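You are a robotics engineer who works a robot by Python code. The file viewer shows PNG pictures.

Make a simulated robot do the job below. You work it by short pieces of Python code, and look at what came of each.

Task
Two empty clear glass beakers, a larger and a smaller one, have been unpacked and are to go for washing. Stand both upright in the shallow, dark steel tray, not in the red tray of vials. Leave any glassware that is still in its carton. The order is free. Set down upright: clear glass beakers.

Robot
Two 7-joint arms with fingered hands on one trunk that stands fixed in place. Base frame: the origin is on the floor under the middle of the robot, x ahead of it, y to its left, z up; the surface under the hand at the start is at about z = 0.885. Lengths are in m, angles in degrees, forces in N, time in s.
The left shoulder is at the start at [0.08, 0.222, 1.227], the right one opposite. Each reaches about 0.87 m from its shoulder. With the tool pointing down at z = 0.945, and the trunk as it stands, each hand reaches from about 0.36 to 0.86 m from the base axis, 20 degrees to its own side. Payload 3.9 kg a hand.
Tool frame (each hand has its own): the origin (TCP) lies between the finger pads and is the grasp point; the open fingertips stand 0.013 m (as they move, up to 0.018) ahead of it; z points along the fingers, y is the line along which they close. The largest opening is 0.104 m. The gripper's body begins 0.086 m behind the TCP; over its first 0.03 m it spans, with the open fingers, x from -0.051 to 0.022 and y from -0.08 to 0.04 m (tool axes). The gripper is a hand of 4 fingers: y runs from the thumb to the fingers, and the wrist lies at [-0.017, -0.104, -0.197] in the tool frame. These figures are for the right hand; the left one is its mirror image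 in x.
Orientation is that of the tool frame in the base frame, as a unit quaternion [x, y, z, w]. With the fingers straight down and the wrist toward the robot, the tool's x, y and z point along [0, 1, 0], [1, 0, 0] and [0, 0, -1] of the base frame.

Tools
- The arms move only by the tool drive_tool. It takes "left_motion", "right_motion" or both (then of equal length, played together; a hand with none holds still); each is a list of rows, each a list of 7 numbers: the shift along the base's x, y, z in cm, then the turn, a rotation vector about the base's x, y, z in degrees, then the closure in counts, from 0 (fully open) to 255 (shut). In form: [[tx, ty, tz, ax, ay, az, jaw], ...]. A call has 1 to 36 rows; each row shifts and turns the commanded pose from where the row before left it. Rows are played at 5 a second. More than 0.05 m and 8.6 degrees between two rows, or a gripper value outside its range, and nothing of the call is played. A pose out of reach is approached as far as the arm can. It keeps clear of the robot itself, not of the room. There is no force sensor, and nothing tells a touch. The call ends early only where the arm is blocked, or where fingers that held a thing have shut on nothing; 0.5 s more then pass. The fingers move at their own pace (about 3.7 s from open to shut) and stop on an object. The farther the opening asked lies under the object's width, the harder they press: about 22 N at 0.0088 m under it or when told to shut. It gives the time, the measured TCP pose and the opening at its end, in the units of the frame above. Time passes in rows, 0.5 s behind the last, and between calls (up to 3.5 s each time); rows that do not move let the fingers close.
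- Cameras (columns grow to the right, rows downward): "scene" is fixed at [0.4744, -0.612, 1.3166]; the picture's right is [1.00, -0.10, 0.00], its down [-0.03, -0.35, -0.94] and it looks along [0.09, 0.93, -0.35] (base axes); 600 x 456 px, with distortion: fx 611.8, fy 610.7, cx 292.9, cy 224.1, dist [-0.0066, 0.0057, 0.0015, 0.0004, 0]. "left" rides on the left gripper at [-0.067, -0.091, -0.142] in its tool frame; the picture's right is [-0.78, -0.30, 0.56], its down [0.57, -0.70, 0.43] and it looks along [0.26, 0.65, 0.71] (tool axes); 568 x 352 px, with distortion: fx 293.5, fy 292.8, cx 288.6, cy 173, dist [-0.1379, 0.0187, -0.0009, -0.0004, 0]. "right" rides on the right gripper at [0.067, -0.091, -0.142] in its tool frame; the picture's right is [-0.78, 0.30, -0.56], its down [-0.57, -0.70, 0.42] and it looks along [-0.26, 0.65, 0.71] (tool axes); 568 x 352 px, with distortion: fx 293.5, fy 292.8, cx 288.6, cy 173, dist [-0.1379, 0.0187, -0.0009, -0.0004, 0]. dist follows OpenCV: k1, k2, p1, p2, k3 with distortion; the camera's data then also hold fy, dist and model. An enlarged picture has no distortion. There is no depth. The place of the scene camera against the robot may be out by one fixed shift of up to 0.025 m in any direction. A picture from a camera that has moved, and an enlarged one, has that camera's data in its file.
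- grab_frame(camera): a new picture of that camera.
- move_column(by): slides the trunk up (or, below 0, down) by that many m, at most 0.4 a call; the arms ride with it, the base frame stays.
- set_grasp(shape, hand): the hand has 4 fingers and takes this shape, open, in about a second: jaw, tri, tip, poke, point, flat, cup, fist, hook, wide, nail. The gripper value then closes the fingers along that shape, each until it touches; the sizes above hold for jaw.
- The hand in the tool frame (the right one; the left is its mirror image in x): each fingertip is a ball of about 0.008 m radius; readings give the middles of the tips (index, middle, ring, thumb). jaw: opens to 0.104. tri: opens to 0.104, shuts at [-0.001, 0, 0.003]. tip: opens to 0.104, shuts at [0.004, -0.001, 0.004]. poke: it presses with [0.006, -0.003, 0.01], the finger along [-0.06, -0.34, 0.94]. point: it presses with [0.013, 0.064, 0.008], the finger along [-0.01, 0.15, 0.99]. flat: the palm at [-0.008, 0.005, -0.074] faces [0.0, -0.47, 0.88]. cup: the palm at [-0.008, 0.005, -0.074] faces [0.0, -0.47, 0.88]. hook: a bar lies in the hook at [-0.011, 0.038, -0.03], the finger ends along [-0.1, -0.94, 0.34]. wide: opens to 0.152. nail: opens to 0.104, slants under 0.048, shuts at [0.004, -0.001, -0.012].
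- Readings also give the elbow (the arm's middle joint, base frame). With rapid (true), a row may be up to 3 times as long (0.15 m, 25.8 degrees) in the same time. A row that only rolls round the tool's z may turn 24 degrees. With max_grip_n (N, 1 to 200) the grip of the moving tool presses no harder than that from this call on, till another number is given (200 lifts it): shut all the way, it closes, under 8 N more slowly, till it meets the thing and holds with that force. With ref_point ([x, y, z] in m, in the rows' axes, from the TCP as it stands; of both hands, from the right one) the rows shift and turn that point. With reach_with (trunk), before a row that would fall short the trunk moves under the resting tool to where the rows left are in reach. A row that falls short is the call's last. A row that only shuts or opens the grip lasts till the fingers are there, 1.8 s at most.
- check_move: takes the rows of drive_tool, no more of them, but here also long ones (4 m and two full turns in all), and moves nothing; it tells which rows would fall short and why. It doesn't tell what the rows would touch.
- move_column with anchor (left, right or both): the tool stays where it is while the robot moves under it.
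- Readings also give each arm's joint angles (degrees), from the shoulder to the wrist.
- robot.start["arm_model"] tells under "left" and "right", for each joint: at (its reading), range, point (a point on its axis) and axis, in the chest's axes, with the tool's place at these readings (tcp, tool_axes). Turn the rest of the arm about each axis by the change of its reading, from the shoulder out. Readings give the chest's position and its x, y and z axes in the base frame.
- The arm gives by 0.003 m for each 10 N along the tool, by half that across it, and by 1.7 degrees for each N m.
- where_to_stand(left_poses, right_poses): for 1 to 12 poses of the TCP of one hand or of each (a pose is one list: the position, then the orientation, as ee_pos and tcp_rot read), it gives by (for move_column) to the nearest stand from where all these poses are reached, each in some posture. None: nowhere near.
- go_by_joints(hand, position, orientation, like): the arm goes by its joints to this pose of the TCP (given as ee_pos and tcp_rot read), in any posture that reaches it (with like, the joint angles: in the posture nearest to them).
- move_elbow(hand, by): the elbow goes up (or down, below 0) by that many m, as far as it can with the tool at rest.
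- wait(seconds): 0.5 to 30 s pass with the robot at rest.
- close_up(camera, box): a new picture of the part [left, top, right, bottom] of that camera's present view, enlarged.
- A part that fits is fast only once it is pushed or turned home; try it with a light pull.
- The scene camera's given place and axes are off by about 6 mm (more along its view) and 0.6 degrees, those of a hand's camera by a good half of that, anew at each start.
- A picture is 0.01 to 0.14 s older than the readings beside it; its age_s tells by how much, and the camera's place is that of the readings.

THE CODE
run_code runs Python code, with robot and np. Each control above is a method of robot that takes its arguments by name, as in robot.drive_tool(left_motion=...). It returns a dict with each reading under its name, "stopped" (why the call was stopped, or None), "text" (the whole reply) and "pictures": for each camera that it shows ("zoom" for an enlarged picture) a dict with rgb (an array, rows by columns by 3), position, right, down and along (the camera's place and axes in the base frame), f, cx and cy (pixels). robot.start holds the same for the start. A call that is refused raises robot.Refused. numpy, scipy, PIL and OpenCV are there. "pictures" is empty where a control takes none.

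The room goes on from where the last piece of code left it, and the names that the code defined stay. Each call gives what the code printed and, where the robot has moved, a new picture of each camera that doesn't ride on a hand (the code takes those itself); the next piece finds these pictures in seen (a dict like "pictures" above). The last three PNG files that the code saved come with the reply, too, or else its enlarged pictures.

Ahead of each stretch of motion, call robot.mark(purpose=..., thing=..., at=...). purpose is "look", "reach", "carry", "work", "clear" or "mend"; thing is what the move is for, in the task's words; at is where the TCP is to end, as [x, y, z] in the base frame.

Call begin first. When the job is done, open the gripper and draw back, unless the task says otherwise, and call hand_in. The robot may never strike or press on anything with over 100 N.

Request:
begin()

```text
The code runs in /workdir/runs/start0.
clock: 0.0
left_ee_pos: [0.501, 0.3416, 1.2117]
left_tcp_rot: [0.707, 0.707, 0.0, 0.0]
left_gripper_width: 0.1038
left_shape: jaw
left_fingertips: [[-0.0121, 0.0589, 0.0021], [0.0107, 0.0604, 0.0035], [0.0347, 0.0599, 0.0001], [-0.0004, -0.0601, 0.001]]
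left_joint angles: [29.8, 60.6, 12.9, 126.2, 64.4, -110.7, 33.8]
left_elbow: [0.205, 0.4665, 1.1289]
right_ee_pos: [0.5959, -0.0843, 1.1884]
right_tcp_rot: [0.707, 0.707, 0.0, 0.0]
right_gripper_width: 0.1038
right_shape: jaw
right_fingertips: [[0.0122, 0.059, 0.0032], [-0.0115, 0.0598, 0.0033], [-0.0346, 0.0589, 0.0], [-0.0008, -0.0606, 0.0011]]
right_joint angles: [84.7, 58.3, -52.4, 93.0, -110.6, 87.6, -129.7]
right_elbow: [0.3251, -0.3841, 1.2886]
trunk travel left (down, up): [-0.677, 0.263]
chest position: [-0.0005, 0.0003, 1.223]
chest axes: [[1.0, 0.0, -0.0002], [0.0, 1.0, -0.0001], [0.0002, 0.0001, 1.0]]
at 0 s; pictures: scene
```

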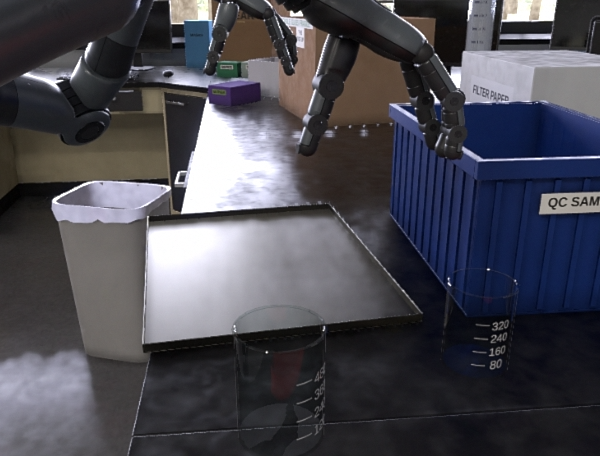

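```python
from PIL import Image
import json
print(robot.start.keys())
print(robot.start['text'])
print(robot.start['arm_model'])
def save(p,name,s=1):
    im=Image.fromarray(np.asarray(p['rgb']).astype('uint8'))
    if s!=1: im=im.resize((int(im.width*s),int(im.height*s)),Image.LANCZOS)
    im.save(name)
P0={}
for c in ['scene','left','right']:
    r=robot.grab_frame(camera=c)
    p=r['pictures'][c]; P0[c]=p
    print(c,{k:v for k,v in p.items() if k!='rgb'})
    save(p,c+'0.png',2)
```

```text
dict_keys(['stopped', 'text', 'clock', 'left_ee_pos', 'left_tcp_rot', 'left_gripper_width', 'left_shape', 'left_fingertips', 'left_joint angles', 'left_elbow', 'right_ee_pos', 'right_tcp_rot', 'right_gripper_width', 'right_shape', 'right_fingertips', 'right_joint angles', 'right_elbow', 'trunk travel left (down, up)', 'chest position', 'chest axes', 'pictures', 'arm_model'])
clock: 0.0
left_ee_pos: [0.501, 0.3416, 1.2117]
left_tcp_rot: [0.707, 0.707, 0.0, 0.0]
left_gripper_width: 0.1038
left_shape: jaw
left_fingertips: [[-0.0121, 0.0589, 0.0021], [0.0107, 0.0604, 0.0035], [0.0347, 0.0599, 0.0001], [-0.0004, -0.0601, 0.001]]
left_joint angles: [29.8, 60.6, 12.9, 126.2, 64.4, -110.7, 33.8]
left_elbow: [0.205, 0.4665, 1.1289]
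right_ee_pos: [0.5959, -0.0843, 1.1884]
right_tcp_rot: [0.707, 0.707, 0.0, 0.0]
right_gripper_width: 0.1038
right_shape: jaw
right_fingertips: [[0.0122, 0.059, 0.0032], [-0.0115, 0.0598, 0.0033], [-0.0346, 0.0589, 0.0], [-0.0008, -0.0606, 0.0011]]
right_joint angles: [84.7, 58.3, -52.4, 93.0, -110.6, 87.6, -129.7]
right_elbow: [0.3251, -0.3841, 1.2886]
trunk travel left (down, up): [-0.677, 0.263]
chest position: [-0.0005, 0.0003, 1.223]
chest axes: [[1.0, 0.0, -0.0002], [0.0, 1.0, -0.0001], [0.0002, 0.0001, 1.0]]
{'left': {'at': [29.79, 60.57, 12.86, 126.22, 64.36, -110.75, 33.85], 'range': [[-66.0, 170.0], [-23.0, 147.0], [-147.0, 147.0], [2.0, 144.0], [-164.0, 164.0], [-115.0, 115.0], [-172.0, 172.0]], 'point': [[0.0698, 0.1535, 0.0001], [0.08, 0.2222, 0.0027], [0.1113, 0.2953, -0.032], [0.2074, 0.465, -0.0938], [0.2741, 0.428, -0.0103], [0.3959, 0.3585, 0.1841], [0.429, 0.3585, 0.1402]], 'axis': [[0.0001, -0.9553, -0.2956], [0.8677, -0.1469, 0.4749], [-0.3612, -0.8426, 0.3994], [0.5261, -0.5378, -0.6588], [-0.4077, 0.5204, -0.7503], [-0.4452, -0.8307, -0.3342], [-0.6011, 0.0006, 0.7992]], 'slides': [False, False, False, False, False, False, False], 'tcp': [0.5002, 0.3416, -0.0125], 'tool_axes': [[0.0001, 1.0, -0.0007], [1.0, -0.0001, -0.0009], [-0.0009, -0.0007, -1.0]]}, 'right': {'at': [84.74, 58.29, -52.41, 93.02, -110.6, 87.62, -129.68], 'range': [[-66.0, 170.0], [-23.0, 147.0], [-147.0, 147.0], [2.0, 144.0], [-164.0, 164.0], [-115.0, 115.0], [-172.0, 172.0]], 'point': [[0.0698, -0.1536, 0.0001], [0.0902, -0.2176, 0.0179], [0.1553, -0.2739, 0.029], [0.3243, -0.3832, 0.0657], [0.4058, -0.3175, 0.1083], [0.4918, -0.0999, 0.1612], [0.5249, -0.0999, 0.1173]], 'axis': [[-0.0001, -0.9554, 0.2955], [-0.0915, -0.2942, -0.9513], [0.7504, -0.6485, 0.1283], [-0.3268, -0.1951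, 0.9248], [0.5343, 0.769, 0.351], [-0.6148, 0.6385, -0.463], [0.6018, 0.0004, -0.7986]], 'slides': [False, False, False, False, False, False, False], 'tcp': [0.5962, -0.0831, -0.0353], 'tool_axes': [[-0.0002, 1.0, 0.0003], [1.0, 0.0002, 0.0], [0.0, 0.0003, -1.0]]}}
scene {'position': array([ 0.4744, -0.612 ,  1.3166]), 'right': array([ 0.9954, -0.0959,  0.    ]), 'down': array([-0.0333, -0.3452, -0.938 ]), 'along': array([ 0.09  ,  0.9336, -0.3468]), 'f': 611.8, 'cx': 292.9, 'cy': 224.1, 'fy': 610.7, 'dist': array([-0.0066,  0.0057,  0.0015,  0.0004,  0.    ]), 'model': 'radial', 'age_s': 0.084}
left {'position': array([0.4097, 0.274 , 1.3538]), 'right': array([-0.2954, -0.7766, -0.5565]), 'down': array([-0.7023,  0.5714, -0.4246]), 'along': array([ 0.6477,  0.2654, -0.7142]), 'f': 293.5, 'cx': 288.6, 'cy': 173.0, 'fy': 292.8, 'dist': array([-0.1379,  0.0187, -0.0009, -0.0004,  0.    ]), 'model': 'radial', 'age_s': 0.086}
right {'position': array([ 0.5062, -0.0162,  1.3307]), 'right': array([ 0.2977, -0.7747,  0.5578]), 'down': array([-0.7014, -0.5738, -0.4227]), 'along': array([ 0.6476, -0.2654, -0.7143]), 'f': 293.5, 'cx': 288.6, 'cy': 173.0, 'fy': 292.8, 'dist': array([-0.1379,  0.0187, -0.0009, -0.0004,  0.    ]), 'model': 'radial', 'age_s': 0.088}
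at 0 s; pictures: scene0.png, left0.png, right0.png
```

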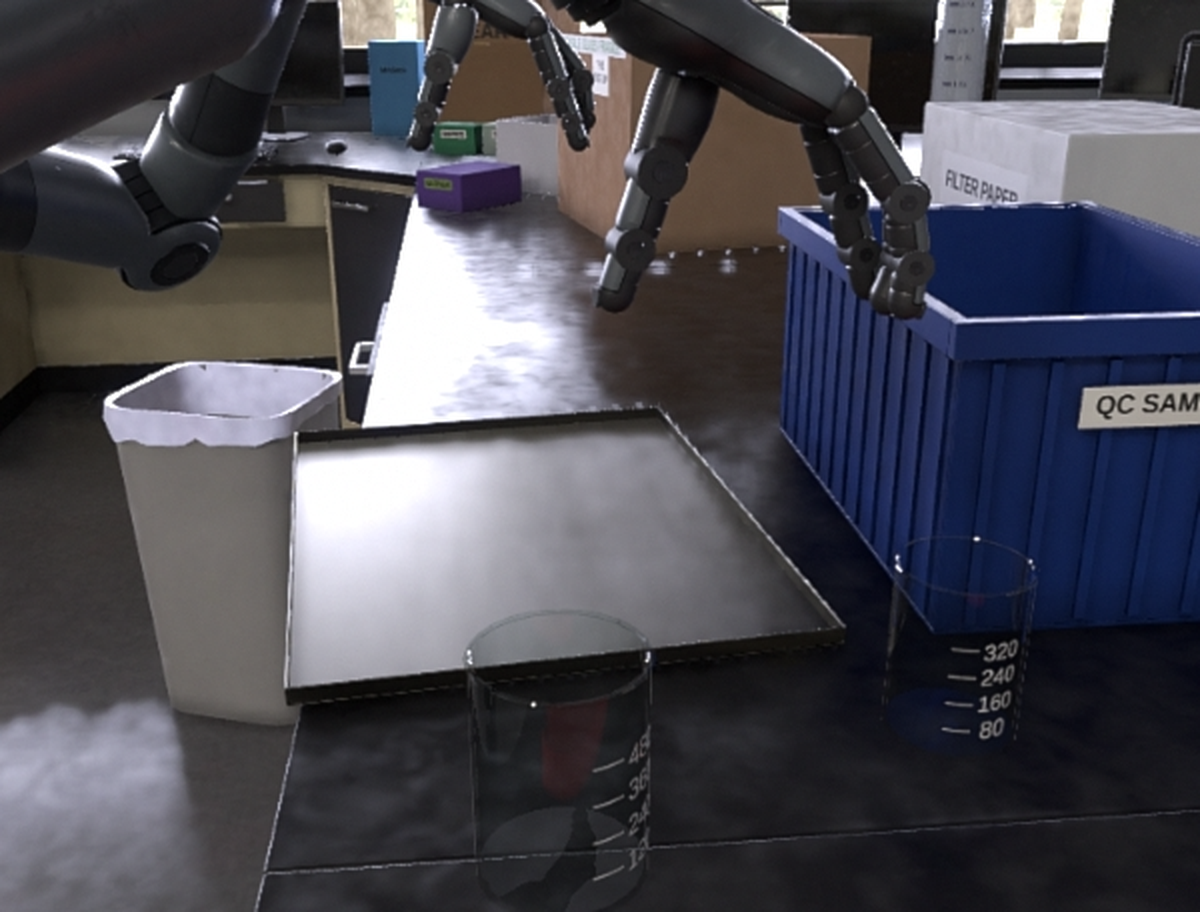

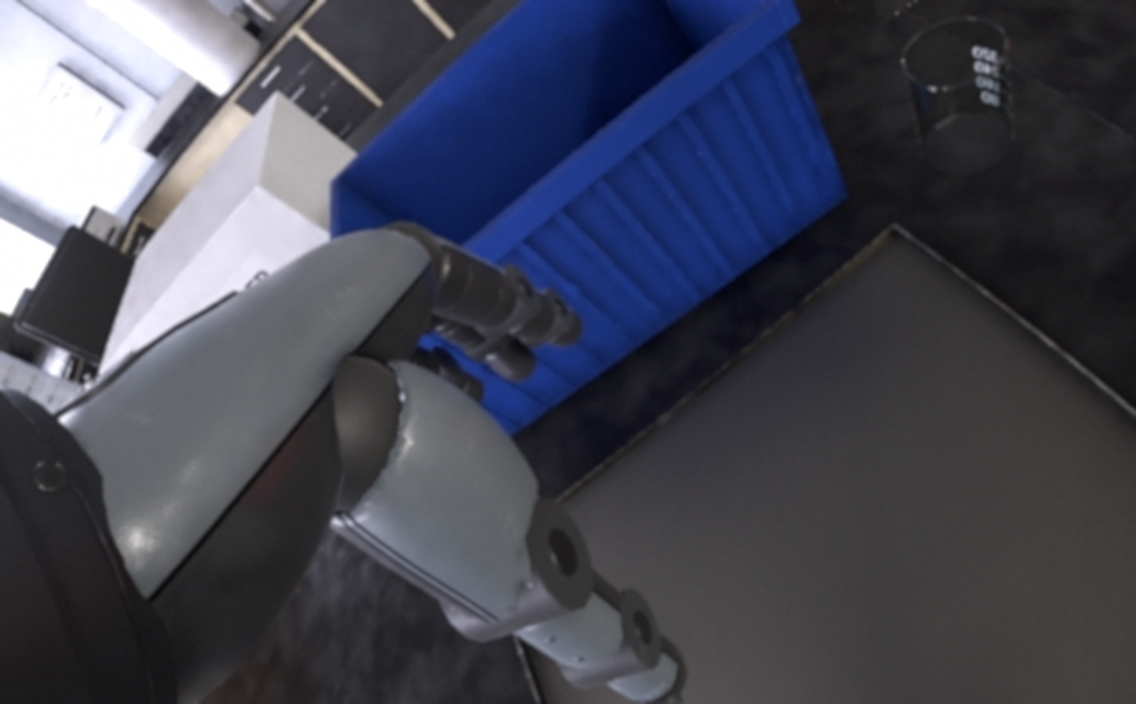

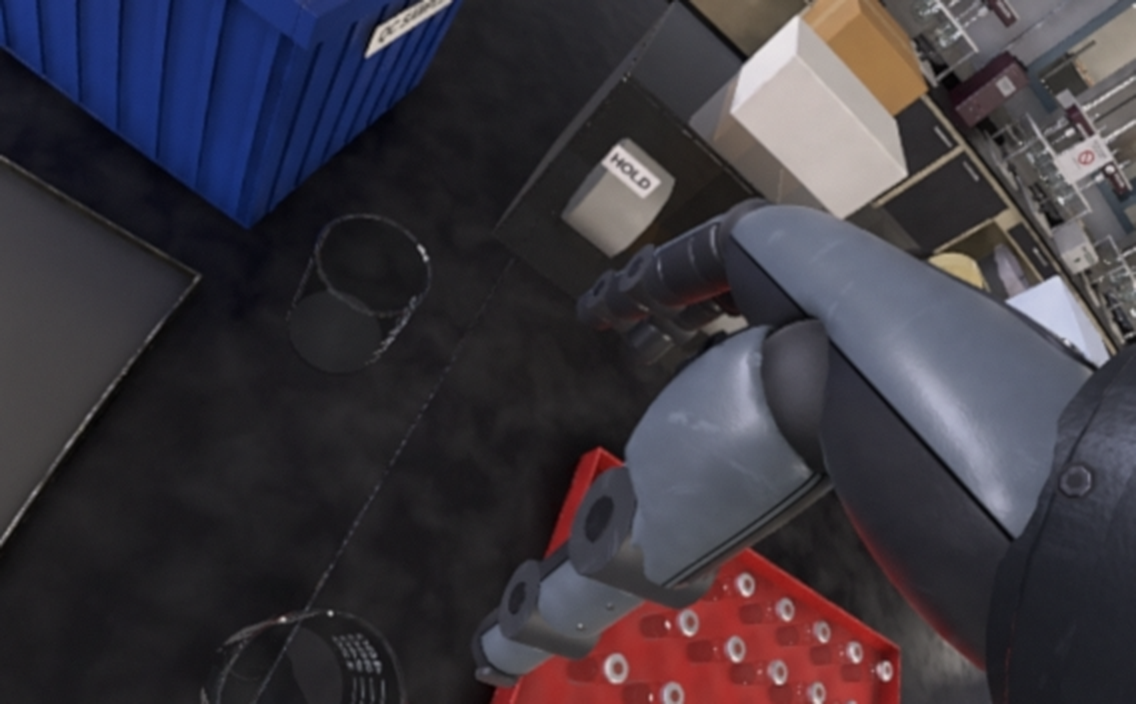

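```python
import cv2
def zoom(cam,box,name,gain=1.0):
    r=robot.close_up(camera=cam,box=box)
    p=r['pictures']['zoom']
    a=np.asarray(p['rgb']).astype(float)/255
    a=np.clip(a**(1/gain),0,1)*255
    Image.fromarray(a.astype('uint8')).save(name)
    print(name,a.shape,{k:v for k,v in p.items() if k!='rgb'})
    return p
Z={}
Z['sL']=zoom('scene',[180,290,390,456],'z1.png',1.5)
Z['sS']=zoom('scene',[400,250,580,390],'z2.png',1.5)
Z['rS']=zoom('right',[110,90,270,200],'z3.png',1.5)
```

```text
z1.png (453, 600, 3) {'position': array([ 0.4744, -0.612 ,  1.3166]), 'right': array([ 0.9954, -0.0959,  0.    ]), 'down': array([-0.0333, -0.3452, -0.938 ]), 'along': array([ 0.09  ,  0.9336, -0.3468]), 'f': 1668.0, 'cx': 321.5, 'cy': -179.9, 'age_s': 0.084}
z2.png (453, 600, 3) {'position': array([ 0.4744, -0.612 ,  1.3166]), 'right': array([ 0.9954, -0.0959,  0.    ]), 'down': array([-0.0333, -0.3452, -0.938 ]), 'along': array([ 0.09  ,  0.9336, -0.3468]), 'f': 1976.4, 'cx': -337.0, 'cy': -83.3, 'age_s': 0.084}
z3.png (351, 568, 3) {'position': array([ 0.5062, -0.0162,  1.3307]), 'right': array([ 0.2977, -0.7747,  0.5578]), 'down': array([-0.7014, -0.5738, -0.4227]), 'along': array([ 0.6476, -0.2654, -0.7143]), 'f': 876.2, 'cx': 596.7, 'cy': 265.1, 'age_s': 0.088}
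at 0 s; pictures: z1.png, z2.png, z3.png
```

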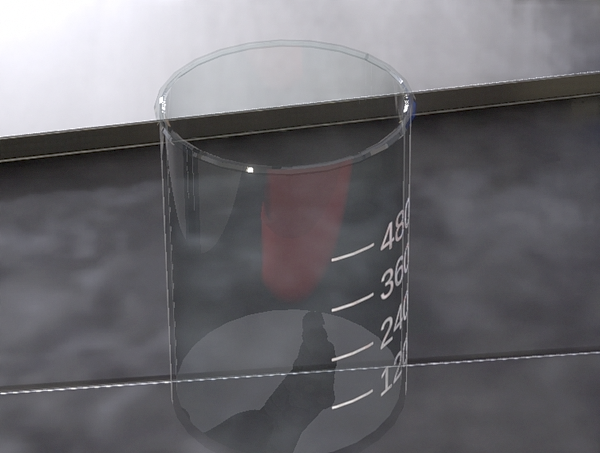

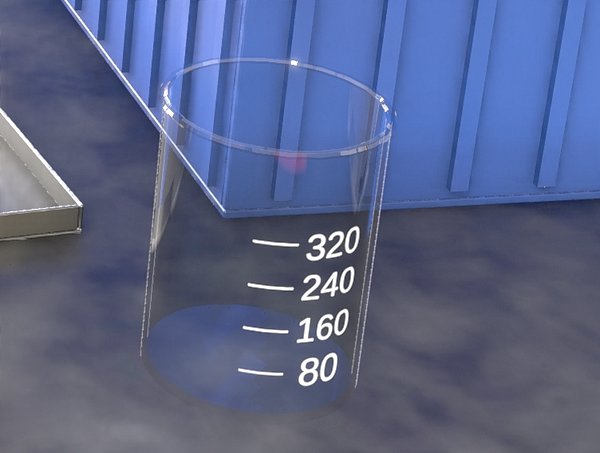

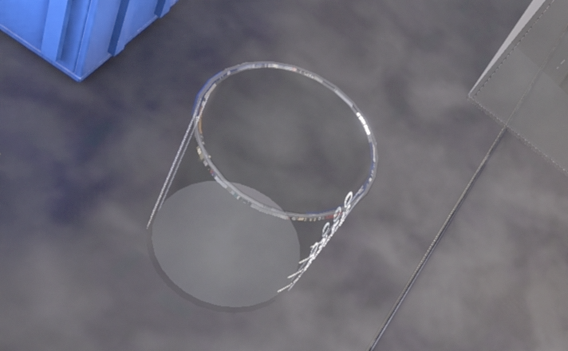

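```python
Z['lS']=zoom('left',[410,0,560,100],'z1.png',1.5)
Z['rL']=zoom('right',[80,270,230,352],'z2.png',1.5)
Z['rC']=zoom('right',[230,0,480,200],'z3.png',1.5)
```

```text
z1.png (351, 568, 3) {'position': array([0.4097, 0.274 , 1.3538]), 'right': array([-0.2954, -0.7766, -0.5565]), 'down': array([-0.7023,  0.5714, -0.4246]), 'along': array([ 0.6477,  0.2654, -0.7142]), 'f': 747.9, 'cx': -303.1, 'cy': 543.5, 'age_s': 0.086}
z2.png (351, 568, 3) {'position': array([ 0.5062, -0.0162,  1.3307]), 'right': array([ 0.2977, -0.7747,  0.5578]), 'down': array([-0.7014, -0.5738, -0.4227]), 'along': array([ 0.6476, -0.2654, -0.7143]), 'f': 917.2, 'cx': 755.1, 'cy': -305.6, 'age_s': 0.088}
z3.png (351, 568, 3) {'position': array([ 0.5062, -0.0162,  1.3307]), 'right': array([ 0.2977, -0.7747,  0.5578]), 'down': array([-0.7014, -0.5738, -0.4227]), 'along': array([ 0.6476, -0.2654, -0.7143]), 'f': 457.2, 'cx': 163.0, 'cy': 305.7, 'age_s': 0.088}
at 0 s; pictures: z1.png, z2.png, z3.png
```

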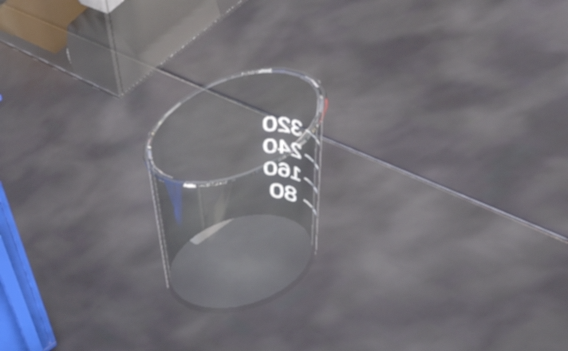

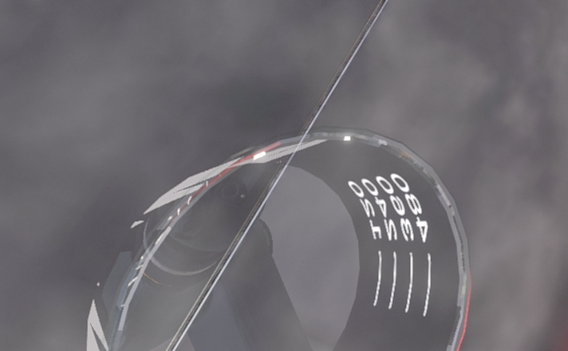

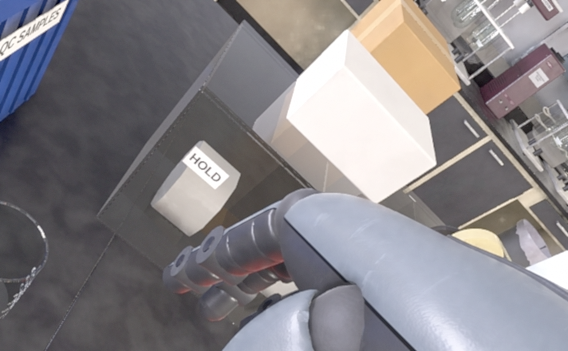

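```python
from scipy.optimize import least_squares
from scipy.spatial.transform import Rotation as Rot
def ray(p,u,v):
    if 'dist' in p:
        K=np.array([[p['f'],0,p['cx']],[0,p.get('fy',p['f']),p['cy']],[0,0,1]])
        x,y=cv2.undistortPointsIter(np.array([[[u,v]]],float),K,np.array(p['dist']),None,None,(3,100,1e-9))[0,0]
    else:
        x,y=(u-p['cx'])/p['f'],(v-p['cy'])/p['f']
    d=x*p['right']+y*p['down']+p['along']
    return d/np.linalg.norm(d)
def onz(p,u,v,z,sh=0):
    d=ray(p,u,v); o=p['position']+sh
    return o+d*(z-o[2])/d[2]
def proj(p,X,sh=0):
    X=np.atleast_2d(X)-(p['position']+sh)
    c=np.stack([X@p['right'],X@p['down'],X@p['along']],1)
    K=np.array([[p['f'],0,p['cx']],[0,p.get('fy',p['f']),p['cy']],[0,0,1]])
    return cv2.projectPoints(c,np.zeros(3),np.zeros(3),K,np.array(p.get('dist',np.zeros(5))))[0][:,0]
def tri(obs):
    A=np.zeros((3,3));b=np.zeros(3)
    for p,u,v in obs:
        d=ray(p,u,v);M=np.eye(3)-np.outer(d,d);A+=M;b+=M@p['position']
    X=np.linalg.solve(A,b)
    return X,[np.linalg.norm(np.cross(X-p['position'],ray(p,u,v))) for p,u,v in obs]
np.set_printoptions(precision=4,suppress=True)
print('tray corner',tri([(P0['right'],100,137.3),(P0['left'],447.3,112.8)]), tri([(P0['right'],100,137.3),(P0['left'],447.3,112.8),(P0['scene'],422,313)]))
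print('crate corner',tri([(Z['rS'],79,81),(P0['left'],423.3,98)]),tri([(Z['rS'],79,81),(P0['left'],423.3,98),(Z['sS'],225,218)]))
rimS={'sS':[(159,97),(175,73),(205,61),(245,57),(294,61),(340,74),(378,95),(394,122),(380,143),(345,154),(300,157),(250,151),(205,136),(172,116)],
 'rS':[(194,117),(203,88),(230,68),(270,61),(310,72),(345,95),(370,128),(378,162),(368,193),(340,215),(305,221),(265,212),(228,191),(202,158)],
 'lS':[(145,153),(158,122),(190,95),(230,76),(266,69),(303,72),(323,92),(322,118),(290,156),(250,176),(190,188),(160,178)]}
botS={'sS':[(141,355),(160,388),(200,408),(260,418),(320,412),(350,395)],
 'rS':[(148,240),(158,275),(190,302),(230,312),(265,305)],
 'lS':[(168,290),(185,307),(215,312),(260,302),(298,280),(315,255)]}
rimL={'sL':[(154,106),(170,75),(215,50),(284,39),(340,46),(390,68),(416,105),(400,138),(355,163),(290,174),(230,167),(180,144)],
 'rL':[(470,280),(462,225),(438,175),(400,143),(350,128),(300,133),(250,152),(200,186),(155,236),(122,295),(462,340)]}
botL={'sL':[(172,400),(185,432),(408,400),(392,438)]}
def res(q):
    sh=q[:3]; zt=q[3]; out=[]
    for (rim,bot,k) in [(rimS,botS,4),(rimL,botL,9)]:
        x,y,h,r,rb=q[k:k+5]
        for D,z,rr,w in [(rim,zt+h,r,1),(bot,zt,rb,.7)]:
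            for n,pts in D.items():
                for u,v in pts:
                    X=onz(Z[n],u,v,z,sh if n[0]=='s' else 0)
                    out.append(w*(np.hypot(X[0]-x,X[1]-y)-rr))
        out.append((r-rb-0.0015)*1)
    out+=list(sh*0.03); out.append((zt-0.885)*0.1)
    # common points
    for a,b in [([(Z['rS'],79,81),(P0['left'],423.3,98)],(Z['sS'],225,218)),([(P0['right'],100,137.3),(P0['left'],447.3,112.8)],(Z['sS'],82,206))]:
        X,_=tri(a); out+=list(0.7*np.cross(X-b[0]['position']-sh,ray(*b)))
    return np.array(out)
s=least_squares(res,[0,0,0,.885,.75,0,.11,.04,.04,.5,-.1,.12,.045,.045])
print(s.x, np.std(s.fun), np.abs(s.fun).max())
SH=s.x[:3]; FIT=s.x
for u,v in [(286,689),(845,626),(660,407),(295,433)]:
    print(onz(P0['scene'],u/2-.25,v/2-.25,0.9,SH))
for u,v in [(286,704),(845,641),(262,880),(300,710),(365,425),(935,632),(781,430)]:
    print(onz(P0['scene'],u/2-.25,v/2-.25,s.x[3],SH))
```

```text
tray corner (array([0.7278, 0.126 , 0.8889]), [np.float64(0.0047003193850619525), np.float64(0.004700319385062246)]) (array([0.7243, 0.1264, 0.8991]), [np.float64(0.0038511107097578424), np.float64(0.007480914167599429), np.float64(0.004713968967701631)])
crate corner (array([0.7972, 0.1316, 0.8751]), [np.float64(0.0036696940512508415), np.float64(0.003669694051251039)]) (array([0.7926, 0.1319, 0.8854]), [np.float64(0.003113032200758778), np.float64(0.006590316133173274), np.float64(0.004861154179546981)])
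[ 0.001  -0.0055 -0.0133  0.8739  0.7644  0.0193  0.1108  0.0422  0.04
  0.5136 -0.0877  0.1244  0.0474  0.0467] 0.002081302261070226 0.005746205758909523
[0.3532 0.0576 0.9   ]
[0.7222 0.1035 0.9   ]
[0.6689 0.5863 0.9   ]
[0.2986 0.5404 0.9   ]
[0.3477 0.0827 0.8739]
[0.7317 0.1287 0.8739]
[ 0.3577 -0.0871  0.8739]
[0.3576 0.0746 0.8739]
[0.3584 0.6342 0.8739]
[0.8001 0.1354 0.8739]
[0.7969 0.5757 0.8739]
at 0 s; pictures: none, as the robot has not moved
```

```python
def tips(r,h):
    R=Rot.from_quat(r[h+'_tcp_rot']); return R.apply(np.array(r[h+'_fingertips']))+np.array(r[h+'_ee_pos'])
def overlay(p,name,pts=None,rad=0.008,circles=(),sh=0,gain=1.5,s=2):
    a=np.asarray(p['rgb']).astype(float)/255
    a=(np.clip(a**(1/gain),0,1)*255).astype('uint8')
    a=cv2.resize(a,None,fx=s,fy=s,interpolation=cv2.INTER_CUBIC)
    if pts is not None:
        for X,uv in zip(pts,proj(p,pts,sh)):
            d=(X-p['position']-sh)@p['along']
            c=tuple(int(round((t+.5)*s-.5)) for t in uv)
            cv2.circle(a,c,int(rad*p['f']/d*s),(0,255,0),1); cv2.circle(a,c,1,(0,255,0),-1)
    for (x,y,z,r) in circles:
        t=np.linspace(0,2*np.pi,48,endpoint=False)
        for uv in proj(p,np.stack([x+r*np.cos(t),y+r*np.sin(t),z+0*t],1),sh):
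            cv2.circle(a,tuple(int(round((t+.5)*s-.5)) for t in uv),1,(255,60,0),-1)
    Image.fromarray(a).save(name)
S0=robot.start
Z['sH']=zoom('scene',[280,20,480,170],'z1.png',1.5)
Z['sHL']=zoom('scene',[190,0,310,90],'z2.png',1.5)
Z['rH']=zoom('right',[210,100,400,352],'z3.png',1.5)
overlay(Z['sH'],'z1.png',tips(S0,'right'))
overlay(Z['sHL'],'z2.png',tips(S0,'left'))
overlay(Z['rH'],'z3.png',tips(S0,'right'))
```

```text
z1.png (453, 600, 3) {'position': array([ 0.4744, -0.612 ,  1.3166]), 'right': array([ 0.9954, -0.0959,  0.    ]), 'down': array([-0.0333, -0.3452, -0.938 ]), 'along': array([ 0.09  ,  0.9336, -0.3468]), 'f': 1832.6, 'cx': 38.6, 'cy': 614.8, 'age_s': 0.084}
z2.png (453, 600, 3) {'position': array([ 0.4744, -0.612 ,  1.3166]), 'right': array([ 0.9954, -0.0959,  0.    ]), 'down': array([-0.0333, -0.3452, -0.938 ]), 'along': array([ 0.09  ,  0.9336, -0.3468]), 'f': 3051.9, 'cx': 514.4, 'cy': 1123.6, 'age_s': 0.084}
z3.png (351, 568, 3) {'position': array([ 0.5062, -0.0162,  1.3307]), 'right': array([ 0.2977, -0.7747,  0.5578]), 'down': array([-0.7014, -0.5738, -0.4227]), 'along': array([ 0.6476, -0.2654, -0.7143]), 'f': 381.2, 'cx': 260.0, 'cy': 97.8, 'age_s': 0.088}
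at 0 s; pictures: z1.png, z2.png, z3.png
```

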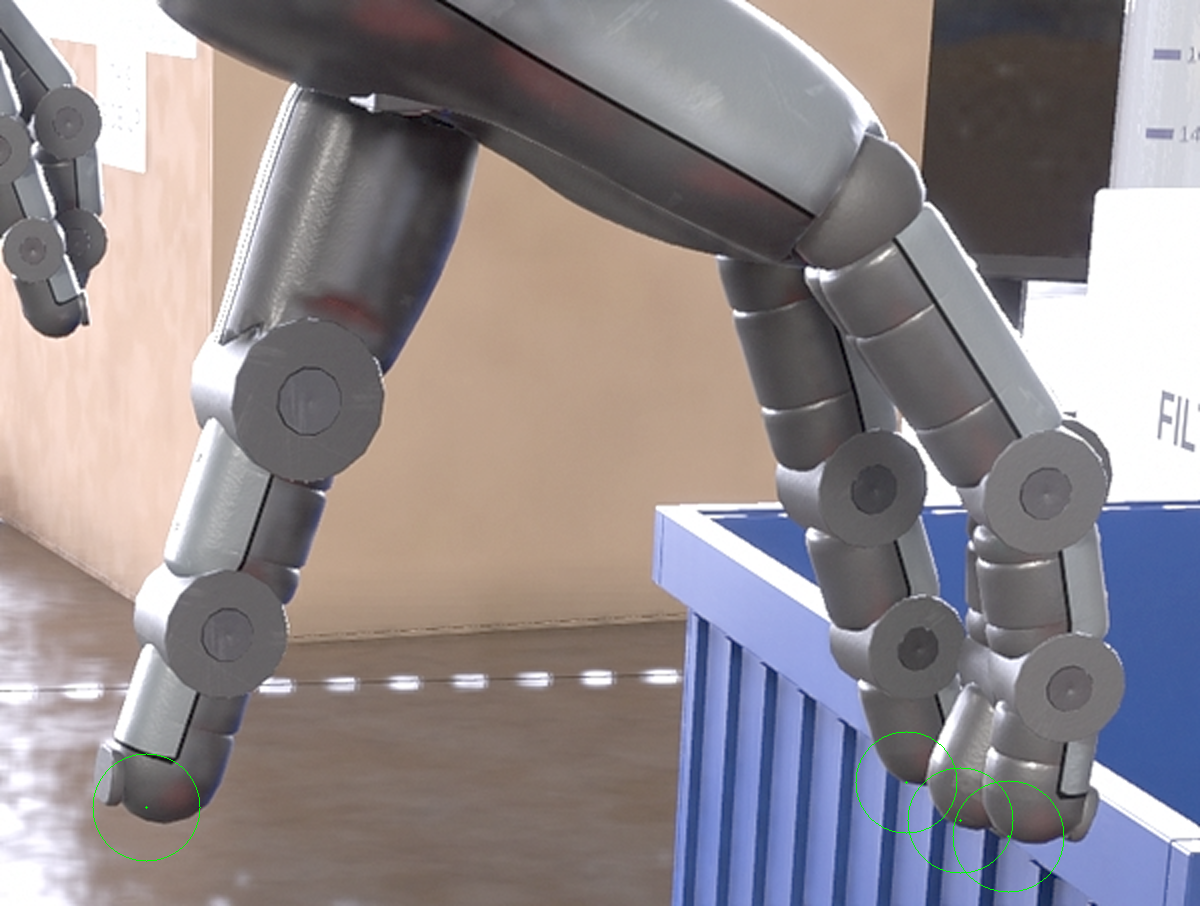

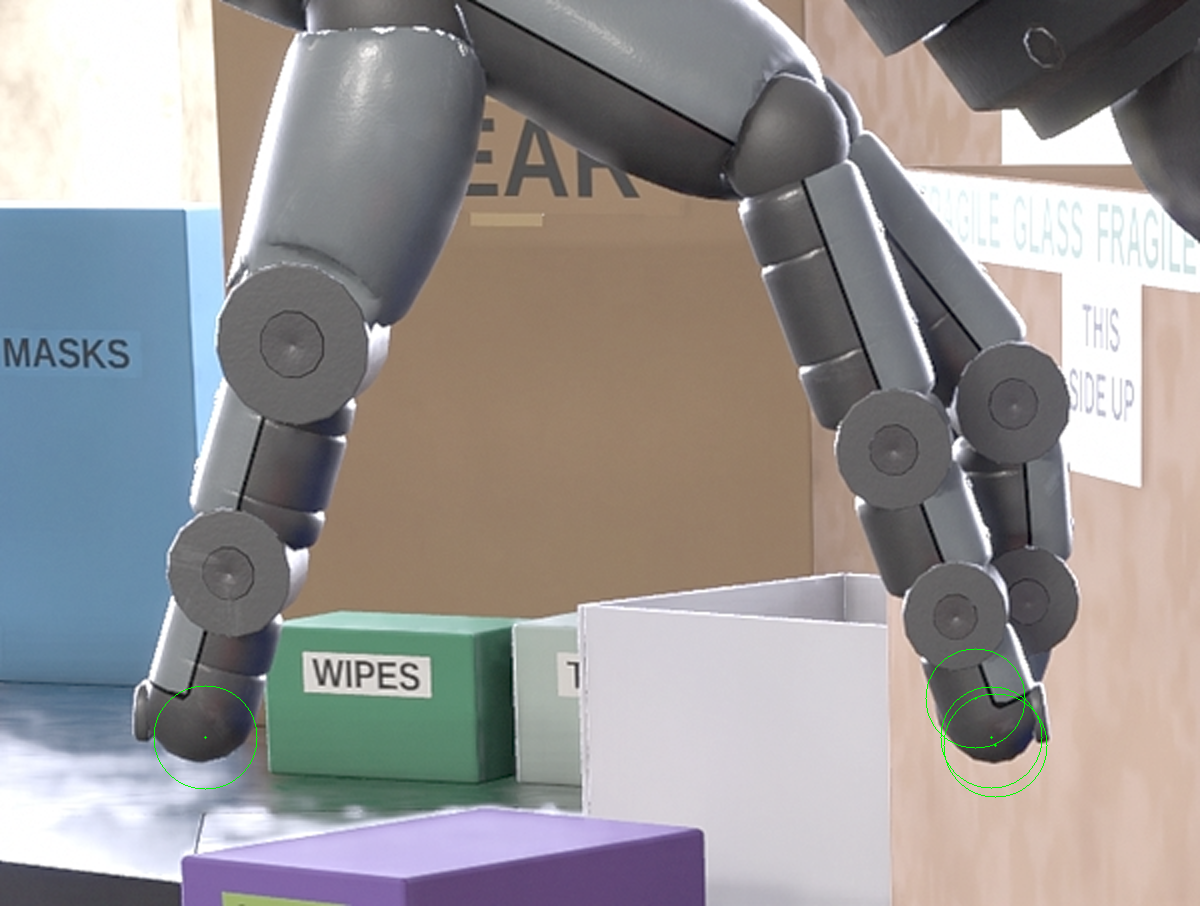

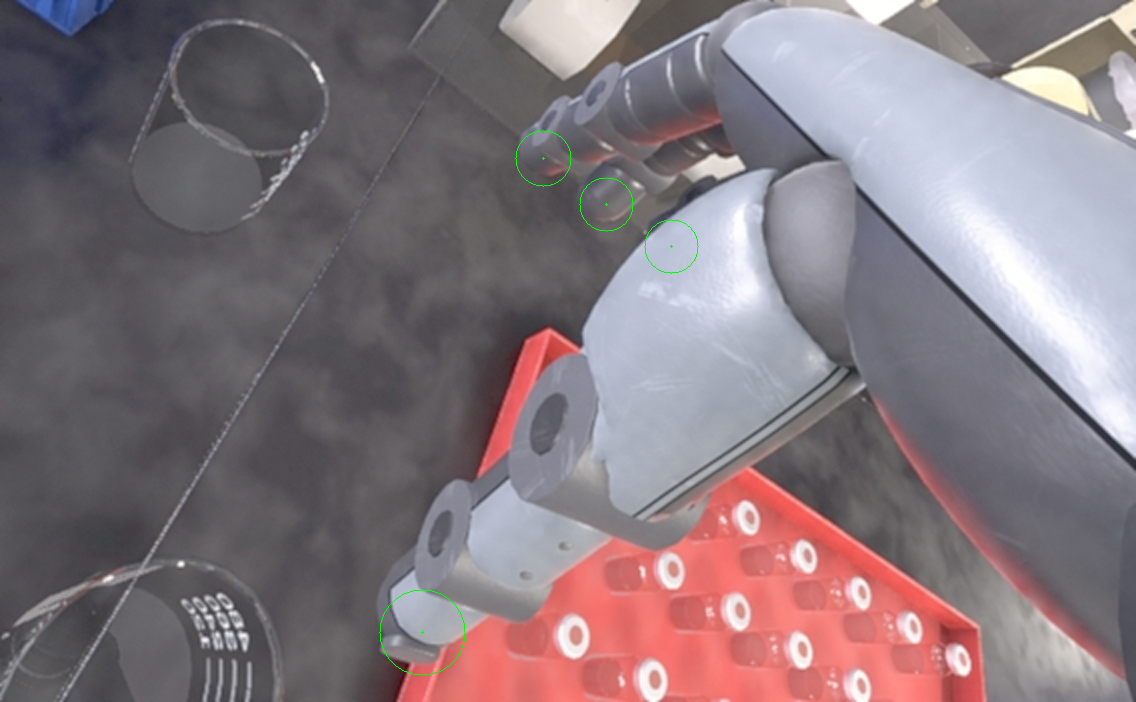

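```python
def adj(p,c):
    q=dict(p); R=Rot.from_rotvec(c[3:6])
    q['position']=p['position']+c[:3]
    for k in ('right','down','along'): q[k]=R.apply(p[k])
    return q
TR=tips(S0,'right');TL=tips(S0,'left')
h2=lambda u,v:(u/2-.25,v/2-.25)
known=[('sH',TR[3],h2(170,769)),('sH',TR[2],h2(1035,788)),('sH',TR[1],h2(980,777)),('sH',TR[0],h2(918,733)),('sHL',TL[3],h2(207,710)),('sHL',TL[0],h2(993,710)),
       ('rH',TR[0],h2(547,153)),('rH',TR[1],h2(609,197)),('rH',TR[3],h2(420,615))]
Z['s0']=P0['scene'];Z['r0']=P0['right'];Z['l0']=P0['left']
common=[[('rS',79,81),('l0',423.3,98),('sS',225,218)],[('r0',100,137.3),('l0',447.3,112.8),('sS',82,206)]]
def res(q):
    C={'s':q[0:6],'r':q[6:12],'l':q[12:18]}; zt=q[18]; out=[]
    A={n:adj(p,C[n[0]]) for n,p in Z.items() if n[0] in C}
    for (rim,bot,k) in [(rimS,botS,19),(rimL,botL,24)]:
        x,y,h,r,rb=q[k:k+5]
        for D,z,rr,w in [(rim,zt+h,r,1/.0012),(bot,zt,rb,1/.0018)]:
            for n,pts in D.items():
                for u,v in pts:
                    X=onz(A[n],u,v,z); out.append(w*(np.hypot(X[0]-x,X[1]-y)-rr))
        out.append((r-rb-0.0012)/.0005)
    for n,X,(u,v) in known: out+=list(np.cross(X-A[n]['position'],ray(A[n],u,v))/.0015)
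    for i,ob in enumerate(common):
        X,_=tri([(A[n],u,v) for n,u,v in ob])
        for n,u,v in ob: out+=list(np.cross(X-A[n]['position'],ray(A[n],u,v))/.001)
        if i==0: out.append((X[2]-zt)/.0015)
    out+=list(q[0:3]/.012)+list(q[3:6]/np.radians(.5))
    for k in (6,12): out+=list(q[k:k+3]/.003)+list(q[k+3:k+6]/np.radians(.35))
    out.append((zt-.885)/.006)
    return np.array(out)
s=least_squares(res,np.r_[np.zeros(18),.885,.76,.02,.11,.04,.04,.51,-.09,.12,.045,.045],x_scale=.01)
Q=s.x; sd=np.sqrt(np.diag(np.linalg.inv(s.jac.T@s.jac)))
print(Q[:18].reshape(3,6),Q[18:],sd[18:],np.std(s.fun),np.abs(s.fun).max(),sep='\n')
As=adj(P0['scene'],Q[:6]);Ar=adj(P0['right'],Q[6:12]);Al=adj(P0['left'],Q[12:18]);zt=Q[18]
Xc,_=tri([(Ar,100,137.3),(Al,447.3,112.8),(adj(Z['sS'],Q[:6]),82,206)]);print('tray corner',Xc,_)
for u,v in [(286,689),(845,626),(660,407),(295,433)]: print('tray',onz(As,*h2(u,v),Xc[2]))
for u,v in [(286,704),(845,641),(262,880),(365,425),(935,632),(781,430)]: print(onz(As,*h2(u,v),zt))
print('acrylic',onz(Ar,*h2(495,232),zt),'red',onz(Ar,*h2(598,447),zt+.03),onz(Ar,*h2(899,648),zt+.03),onz(Ar,*h2(495,700),zt+.03))
print('crate top',tri([(As,*h2(955,320)),(Ar,*h2(312,12))]))
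```

```text
[[-0.0039  0.0013 -0.0062  0.0009  0.0057 -0.0045]
 [-0.0027  0.0001  0.0012 -0.0026  0.0045  0.0034]
 [ 0.0017 -0.0007  0.0035 -0.0036 -0.0017 -0.0005]]
[ 0.8847  0.7577  0.0189  0.109   0.0414  0.04    0.5087 -0.0866  0.1243
  0.0467  0.0457]
[0.0023 0.0015 0.0015 0.001  0.0003 0.0005 0.001  0.0012 0.0015 0.0004
 0.0006]
0.46843858938595095
1.3702632945919369
tray corner [0.7235 0.1244 0.8965] [np.float64(0.00046323640975626446), np.float64(0.0007830537304996264), np.float64(0.0005195993172167222)]
tray [0.3455 0.0852 0.8965]
tray [0.7243 0.127  0.8965]
tray [0.6723 0.6239 0.8965]
tray [0.2912 0.5848 0.8965]
[0.3442 0.0865 0.8847]
[0.725  0.1268 0.8847]
[ 0.3535 -0.0826  0.8847]
[0.3573 0.6361 0.8847]
[0.7924 0.1324 0.8847]
[0.7915 0.5688 0.8847]
acrylic [ 0.9676 -0.0423  0.8847] red [ 0.7935 -0.2284  0.9147] [ 0.7946 -0.7278  0.9147] [ 0.5624 -0.2192  0.9147]
crate top (array([0.7798, 0.1234, 1.1152]), [np.float64(0.000581032148234477), np.float64(0.0005810321482343252)])
at 0 s; pictures: none, as the robot has not moved
```

```python
from scipy.interpolate import CubicSpline
R0=Rot.from_quat([2**-.5,2**-.5,0,0])
def Ryaw(a): return Rot.from_euler('z',a,degrees=True)*R0
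def bez(P,t):
    P=[np.array(p,float) for p in P]
    while len(P)>1: P=[(1-t)*a+t*b for a,b in zip(P[:-1],P[1:])]
    return P[0]
def plan(ctrl,R1,n,j0,j1=None,st=None,rspan=(0,1),jspan=(0,1)):
    st=st or cur
    p0=np.array(st['right_ee_pos']);Ra=Rot.from_quat(st['right_tcp_rot'])
    ts=np.linspace(0,1,400);C=np.array([bez([p0]+list(ctrl),t) for t in ts])
    L=np.r_[0,np.cumsum(np.linalg.norm(np.diff(C,axis=0),axis=1))]
    u=np.linspace(0,1,n+1);sg=(1-np.cos(np.pi*u))/2
    X=np.stack([np.interp(sg*L[-1],L,C[:,k]) for k in range(3)],1)
    rv=np.zeros(3) if R1 is None else (R1*Ra.inv()).as_rotvec(degrees=True)
    f=lambda sp:(1-np.cos(np.pi*np.clip((u-sp[0])/(sp[1]-sp[0]),0,1)))/2
    sr=f(rspan); j1=j0 if j1 is None else j1; sj=j0+(j1-j0)*f(jspan)
    return [[*map(float,(X[i+1]-X[i])*100),*map(float,rv*(sr[i+1]-sr[i])),int(round(sj[i+1]))] for i in range(n)]
def drive(rows,**k):
    global cur
    cur=robot.drive_tool(right_motion=rows,**k)
    print('stopped',cur['stopped'])
    for key in ['clock','right_ee_pos','right_tcp_rot','right_gripper_width','right_fingertips','right_joint angles','right_elbow']: print(key,cur.get(key))
    return cur
BS=np.array([0.7577,0.0189]);BL=np.array([0.5087,-0.0866])
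RS=Ryaw(15)
gS=np.r_[BS,0.975]+RS.apply([0.006,0,0])
preS=gS+[0,0,0.05]
cur=S0
rows=plan([[preS[0]-.02,preS[1]-.012,1.15],preS],RS,12,0,30)
print(robot.check_move(right_motion=rows+[[0,0,-5,0,0,0,30],[0,0,6,0,0,0,30],[-13,21,0,0,0,15,30],[0,0,-6,0,0,0,30]])['text'])
robot.mark(purpose='reach',thing='smaller clear glass beaker',at=[float(v) for v in gS])
cur=robot.set_grasp(shape='wide',hand='right'); print(cur['text'])
rows=plan([[preS[0]-.02,preS[1]-.012,1.15],preS],RS,12,0,30)
drive(rows)
p=robot.grab_frame(camera='right')['pictures']['right']
overlay(p,'z1.png',tips(cur,'right'),circles=[(*BS,.994,.0414),(*BS,.885,.04)])
z=zoom('scene',[380,170,600,390],'z2.png')
overlay(adj(z,Q[:6]),'z2.png',tips(cur,'right'),circles=[(*BS,.994,.0414),(*BS,.885,.04)])
```

```text
every row is in reach
right fingertips at the last pose, as now bent (base frame): [[0.672, 0.276, 0.972], [0.684, 0.256, 0.971], [0.695, 0.235, 0.975], [0.575, 0.206, 0.974]]
clock: 0.9
left_ee_pos: [0.501, 0.3415, 1.2116]
left_tcp_rot: [0.707, 0.707, -0.001, 0.0]
left_gripper_width: 0.1038
left_shape: jaw
left_fingertips: [[-0.0121, 0.0589, 0.0021], [0.0107, 0.0604, 0.0035], [0.0347, 0.0599, 0.0001], [-0.0004, -0.0601, 0.001]]
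left_joint angles: [29.8, 60.6, 12.9, 126.2, 64.4, -110.7, 33.8]
left_elbow: [0.205, 0.4665, 1.1289]
right_ee_pos: [0.5959, -0.0842, 1.1885]
right_tcp_rot: [0.707, 0.707, 0.0, 0.0]
right_gripper_width: 0.1486
right_shape: wide
right_fingertips: [[0.0147, 0.0825, -0.0125], [-0.0114, 0.0816, -0.0112], [-0.0366, 0.0803, -0.013], [0.0006, -0.0838, -0.0135]]
right_joint angles: [84.7, 58.3, -52.4, 93.0, -110.6, 87.6, -129.7]
right_elbow: [0.3251, -0.3841, 1.2886]
trunk travel left (down, up): [-0.677, 0.263]
chest position: [-0.0005, 0.0003, 1.223]
chest axes: [[1.0, 0.0, -0.0002], [0.0, 1.0, -0.0001], [0.0002, 0.0001, 1.0]]
stopped None
clock 3.8
right_ee_pos [0.7574, 0.0266, 1.0259]
right_tcp_rot [0.609, 0.793, -0.001, -0.001]
right_gripper_width 0.137
right_fingertips [[0.0143, 0.0702, -0.0069], [-0.0114, 0.0736, -0.0074], [-0.0357, 0.0746, -0.009], [-0.0003, -0.0656, -0.0014]]
right_joint angles [83.5, 20.3, -59.1, 35.6, -114.4, 57.8, -162.6]
right_elbow [0.381, -0.2132, 1.2197]
z2.png (453, 600, 3) {'position': array([ 0.4744, -0.612 ,  1.3166]), 'right': array([ 0.9954, -0.0959,  0.    ]), 'down': array([-0.0333, -0.3452, -0.938 ]), 'along': array([ 0.09  ,  0.9336, -0.3468]), 'f': 1257.1, 'cx': -36.2, 'cy': 111.9, 'age_s': 0.083}
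at 4 s; pictures: scene, z1.png, z2.png
```

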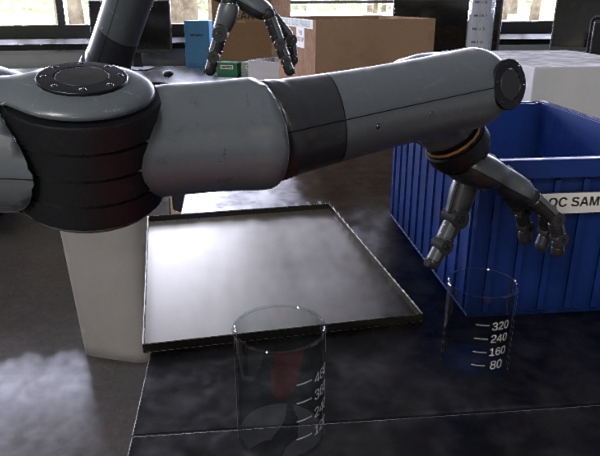

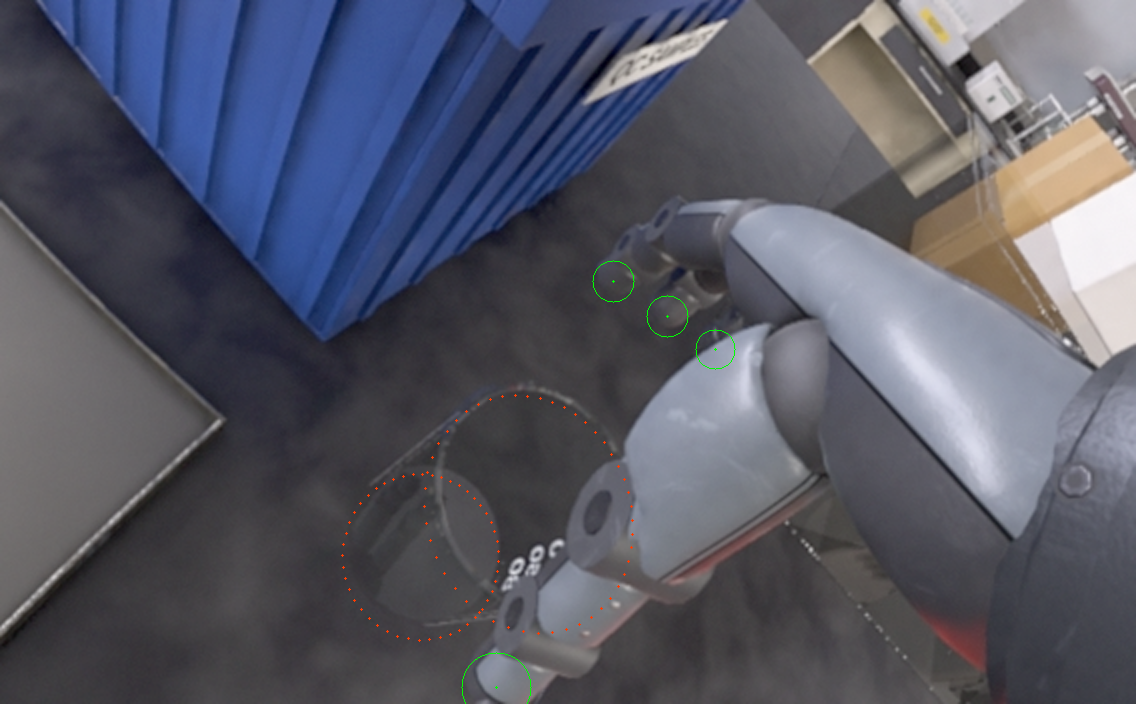

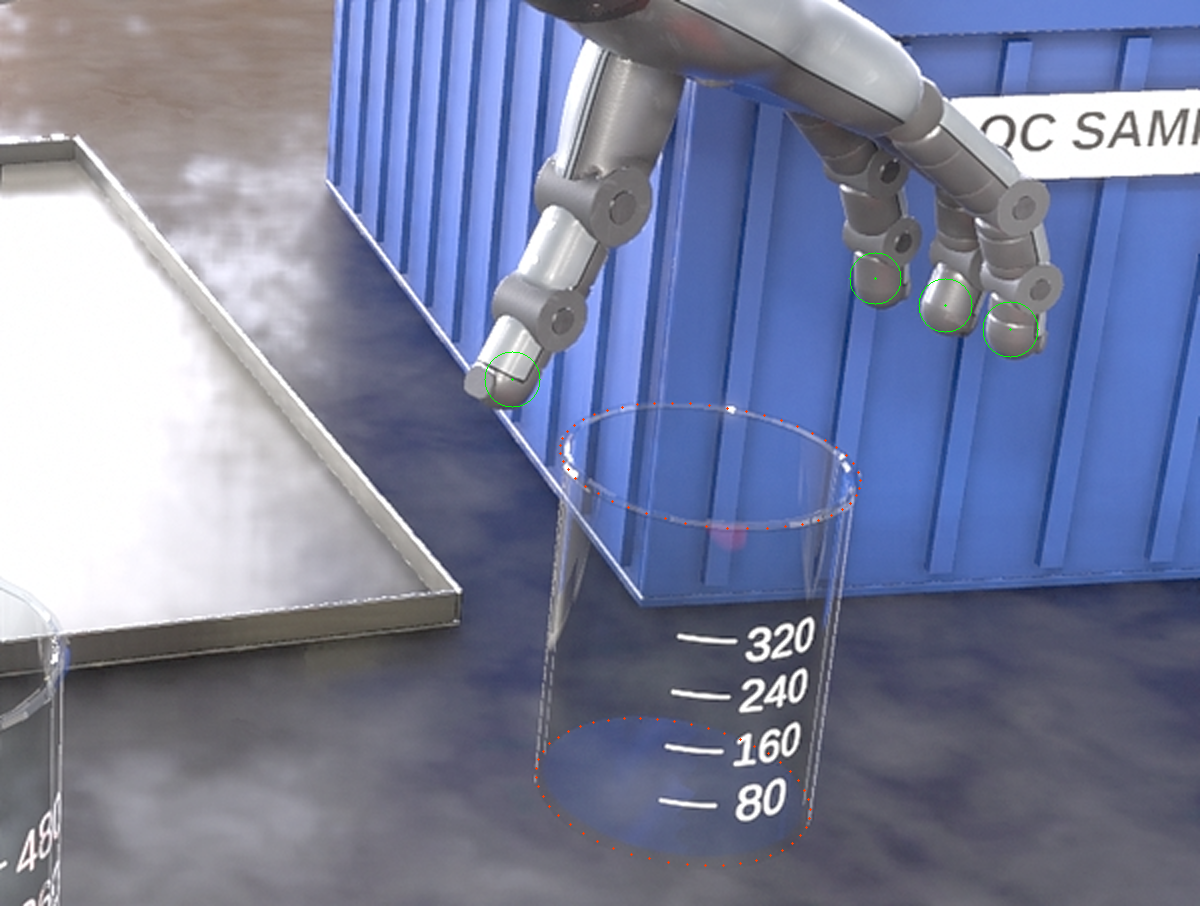

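```python
def adjR(p,st):
    D=Rot.from_quat(st['right_tcp_rot'])*R0.inv()
    return adj(p,np.r_[D.apply(Q[6:9]),D.apply(Q[9:12])])
z=zoom('right',[150,180,350,340],'z1.png')
overlay(adjR(z,cur),'z1.png',tips(cur,'right'),circles=[(*BS,.994,.0414),(*BS,.885,.04)])
print(robot.check_move(right_motion=[[0,0,-4.8,0,0,0,30],[0,0,5,0,0,0,30],[-13,20,0,0,0,20,30],[0,0,-5,0,0,0,30]])['text'])
```

```text
z1.png (351, 568, 3) {'position': array([0.6543, 0.0687, 1.1682]), 'right': array([ 0.4888, -0.6698,  0.559 ]), 'down': array([-0.5285, -0.7371, -0.4211]), 'along': array([ 0.6941, -0.0896, -0.7143]), 'f': 586.3, 'cx': 369.8, 'cy': -14.1, 'age_s': 0.086}
every row is in reach
right fingertips at the last pose, as now bent (base frame): [[0.676, 0.277, 0.983], [0.694, 0.259, 0.984], [0.708, 0.239, 0.986], [0.573, 0.188, 0.979]]
at 4 s; pictures: scene, z1.png
```

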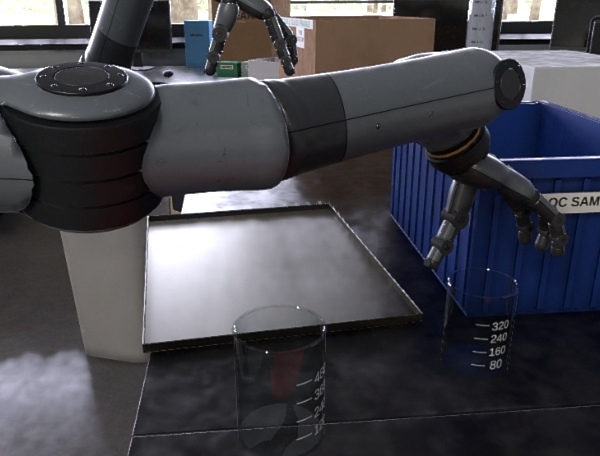

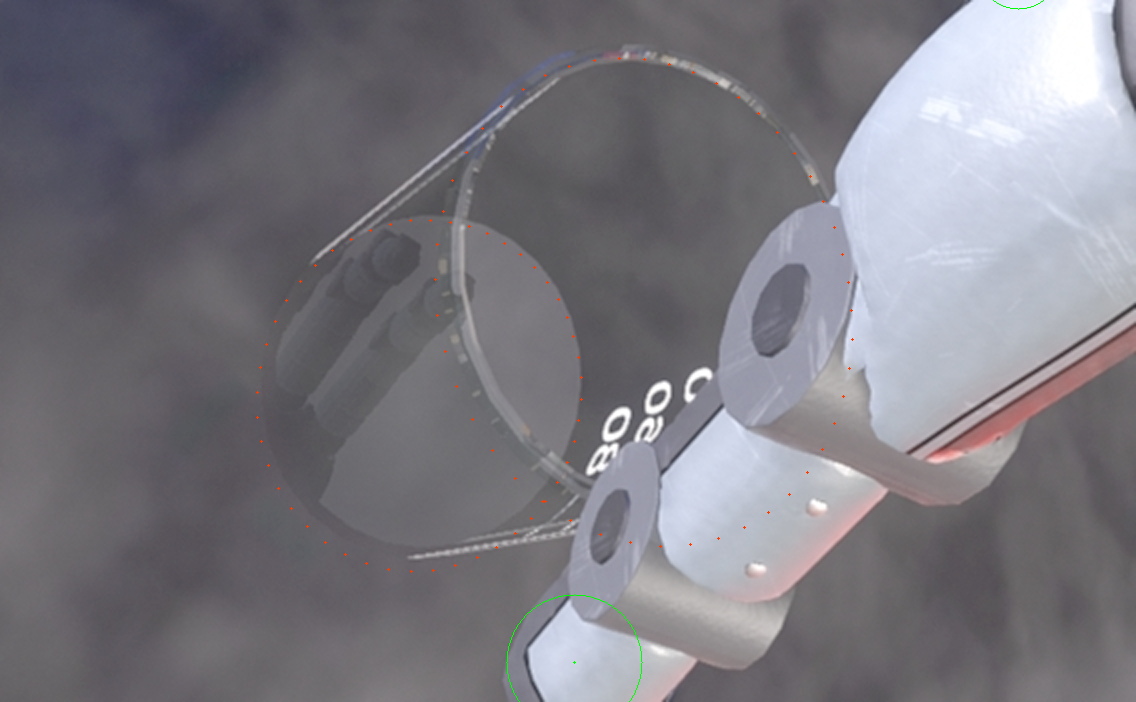

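```python
BS=np.array([0.7588,0.0182])
gS=np.r_[BS,0.977]+RS.apply([0.006,0,0])
robot.mark(purpose='reach',thing='smaller clear glass beaker',at=[float(v) for v in gS])
rows=plan([gS],RS,5,30,50,jspan=(.4,1))+[[0,0,0,0,0,0,255]]
drive(rows,max_grip_n=12)
def look(B,h,r,box,dz=0,boxr=[170,170,380,352]):
    c=[(*B,.885+h+dz,r+.0012),(*B,.885+dz,r)]
    z=zoom('right',boxr,'z1.png'); overlay(adjR(z,cur),'z1.png',tips(cur,'right'),circles=c)
    z2=zoom('scene',box,'z2.png'); overlay(adj(z2,Q[:6]),'z2.png',tips(cur,'right'),circles=c)
    return z,z2
G1=look(BS,.109,.04,[390,220,590,390]); stG=cur
```

```text
stopped None
clock 7.8
right_ee_pos [0.7563, 0.0233, 0.9758]
right_tcp_rot [0.609, 0.793, 0.0, 0.0]
right_gripper_width 0.0735
right_fingertips [[0.0108, 0.0407, 0.0044], [-0.0109, 0.0427, 0.0036], [-0.0328, 0.037, 0.0002], [-0.0002, -0.0462, 0.0034]]
right_joint angles [79.8, 18.7, -60.7, 34.1, -115.2, 53.1, -162.6]
right_elbow [0.3787, -0.2128, 1.1998]
z1.png (351, 568, 3) {'position': array([0.6527, 0.0641, 1.118 ]), 'right': array([ 0.4869, -0.6714,  0.5586]), 'down': array([-0.5298, -0.7356, -0.4222]), 'along': array([ 0.6943, -0.0904, -0.7139]), 'f': 519.0, 'cx': 310.9, 'cy': 5.2, 'age_s': 0.101}
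z2.png (453, 600, 3) {'position': array([ 0.4744, -0.612 ,  1.3166]), 'right': array([ 0.9954, -0.0959,  0.    ]), 'down': array([-0.0333, -0.3452, -0.938 ]), 'along': array([ 0.09  ,  0.9336, -0.3468]), 'f': 1626.9, 'cx': -223.3, 'cy': 11.5, 'age_s': 0.098}
at 8 s; pictures: scene, z1.png, z2.png
```

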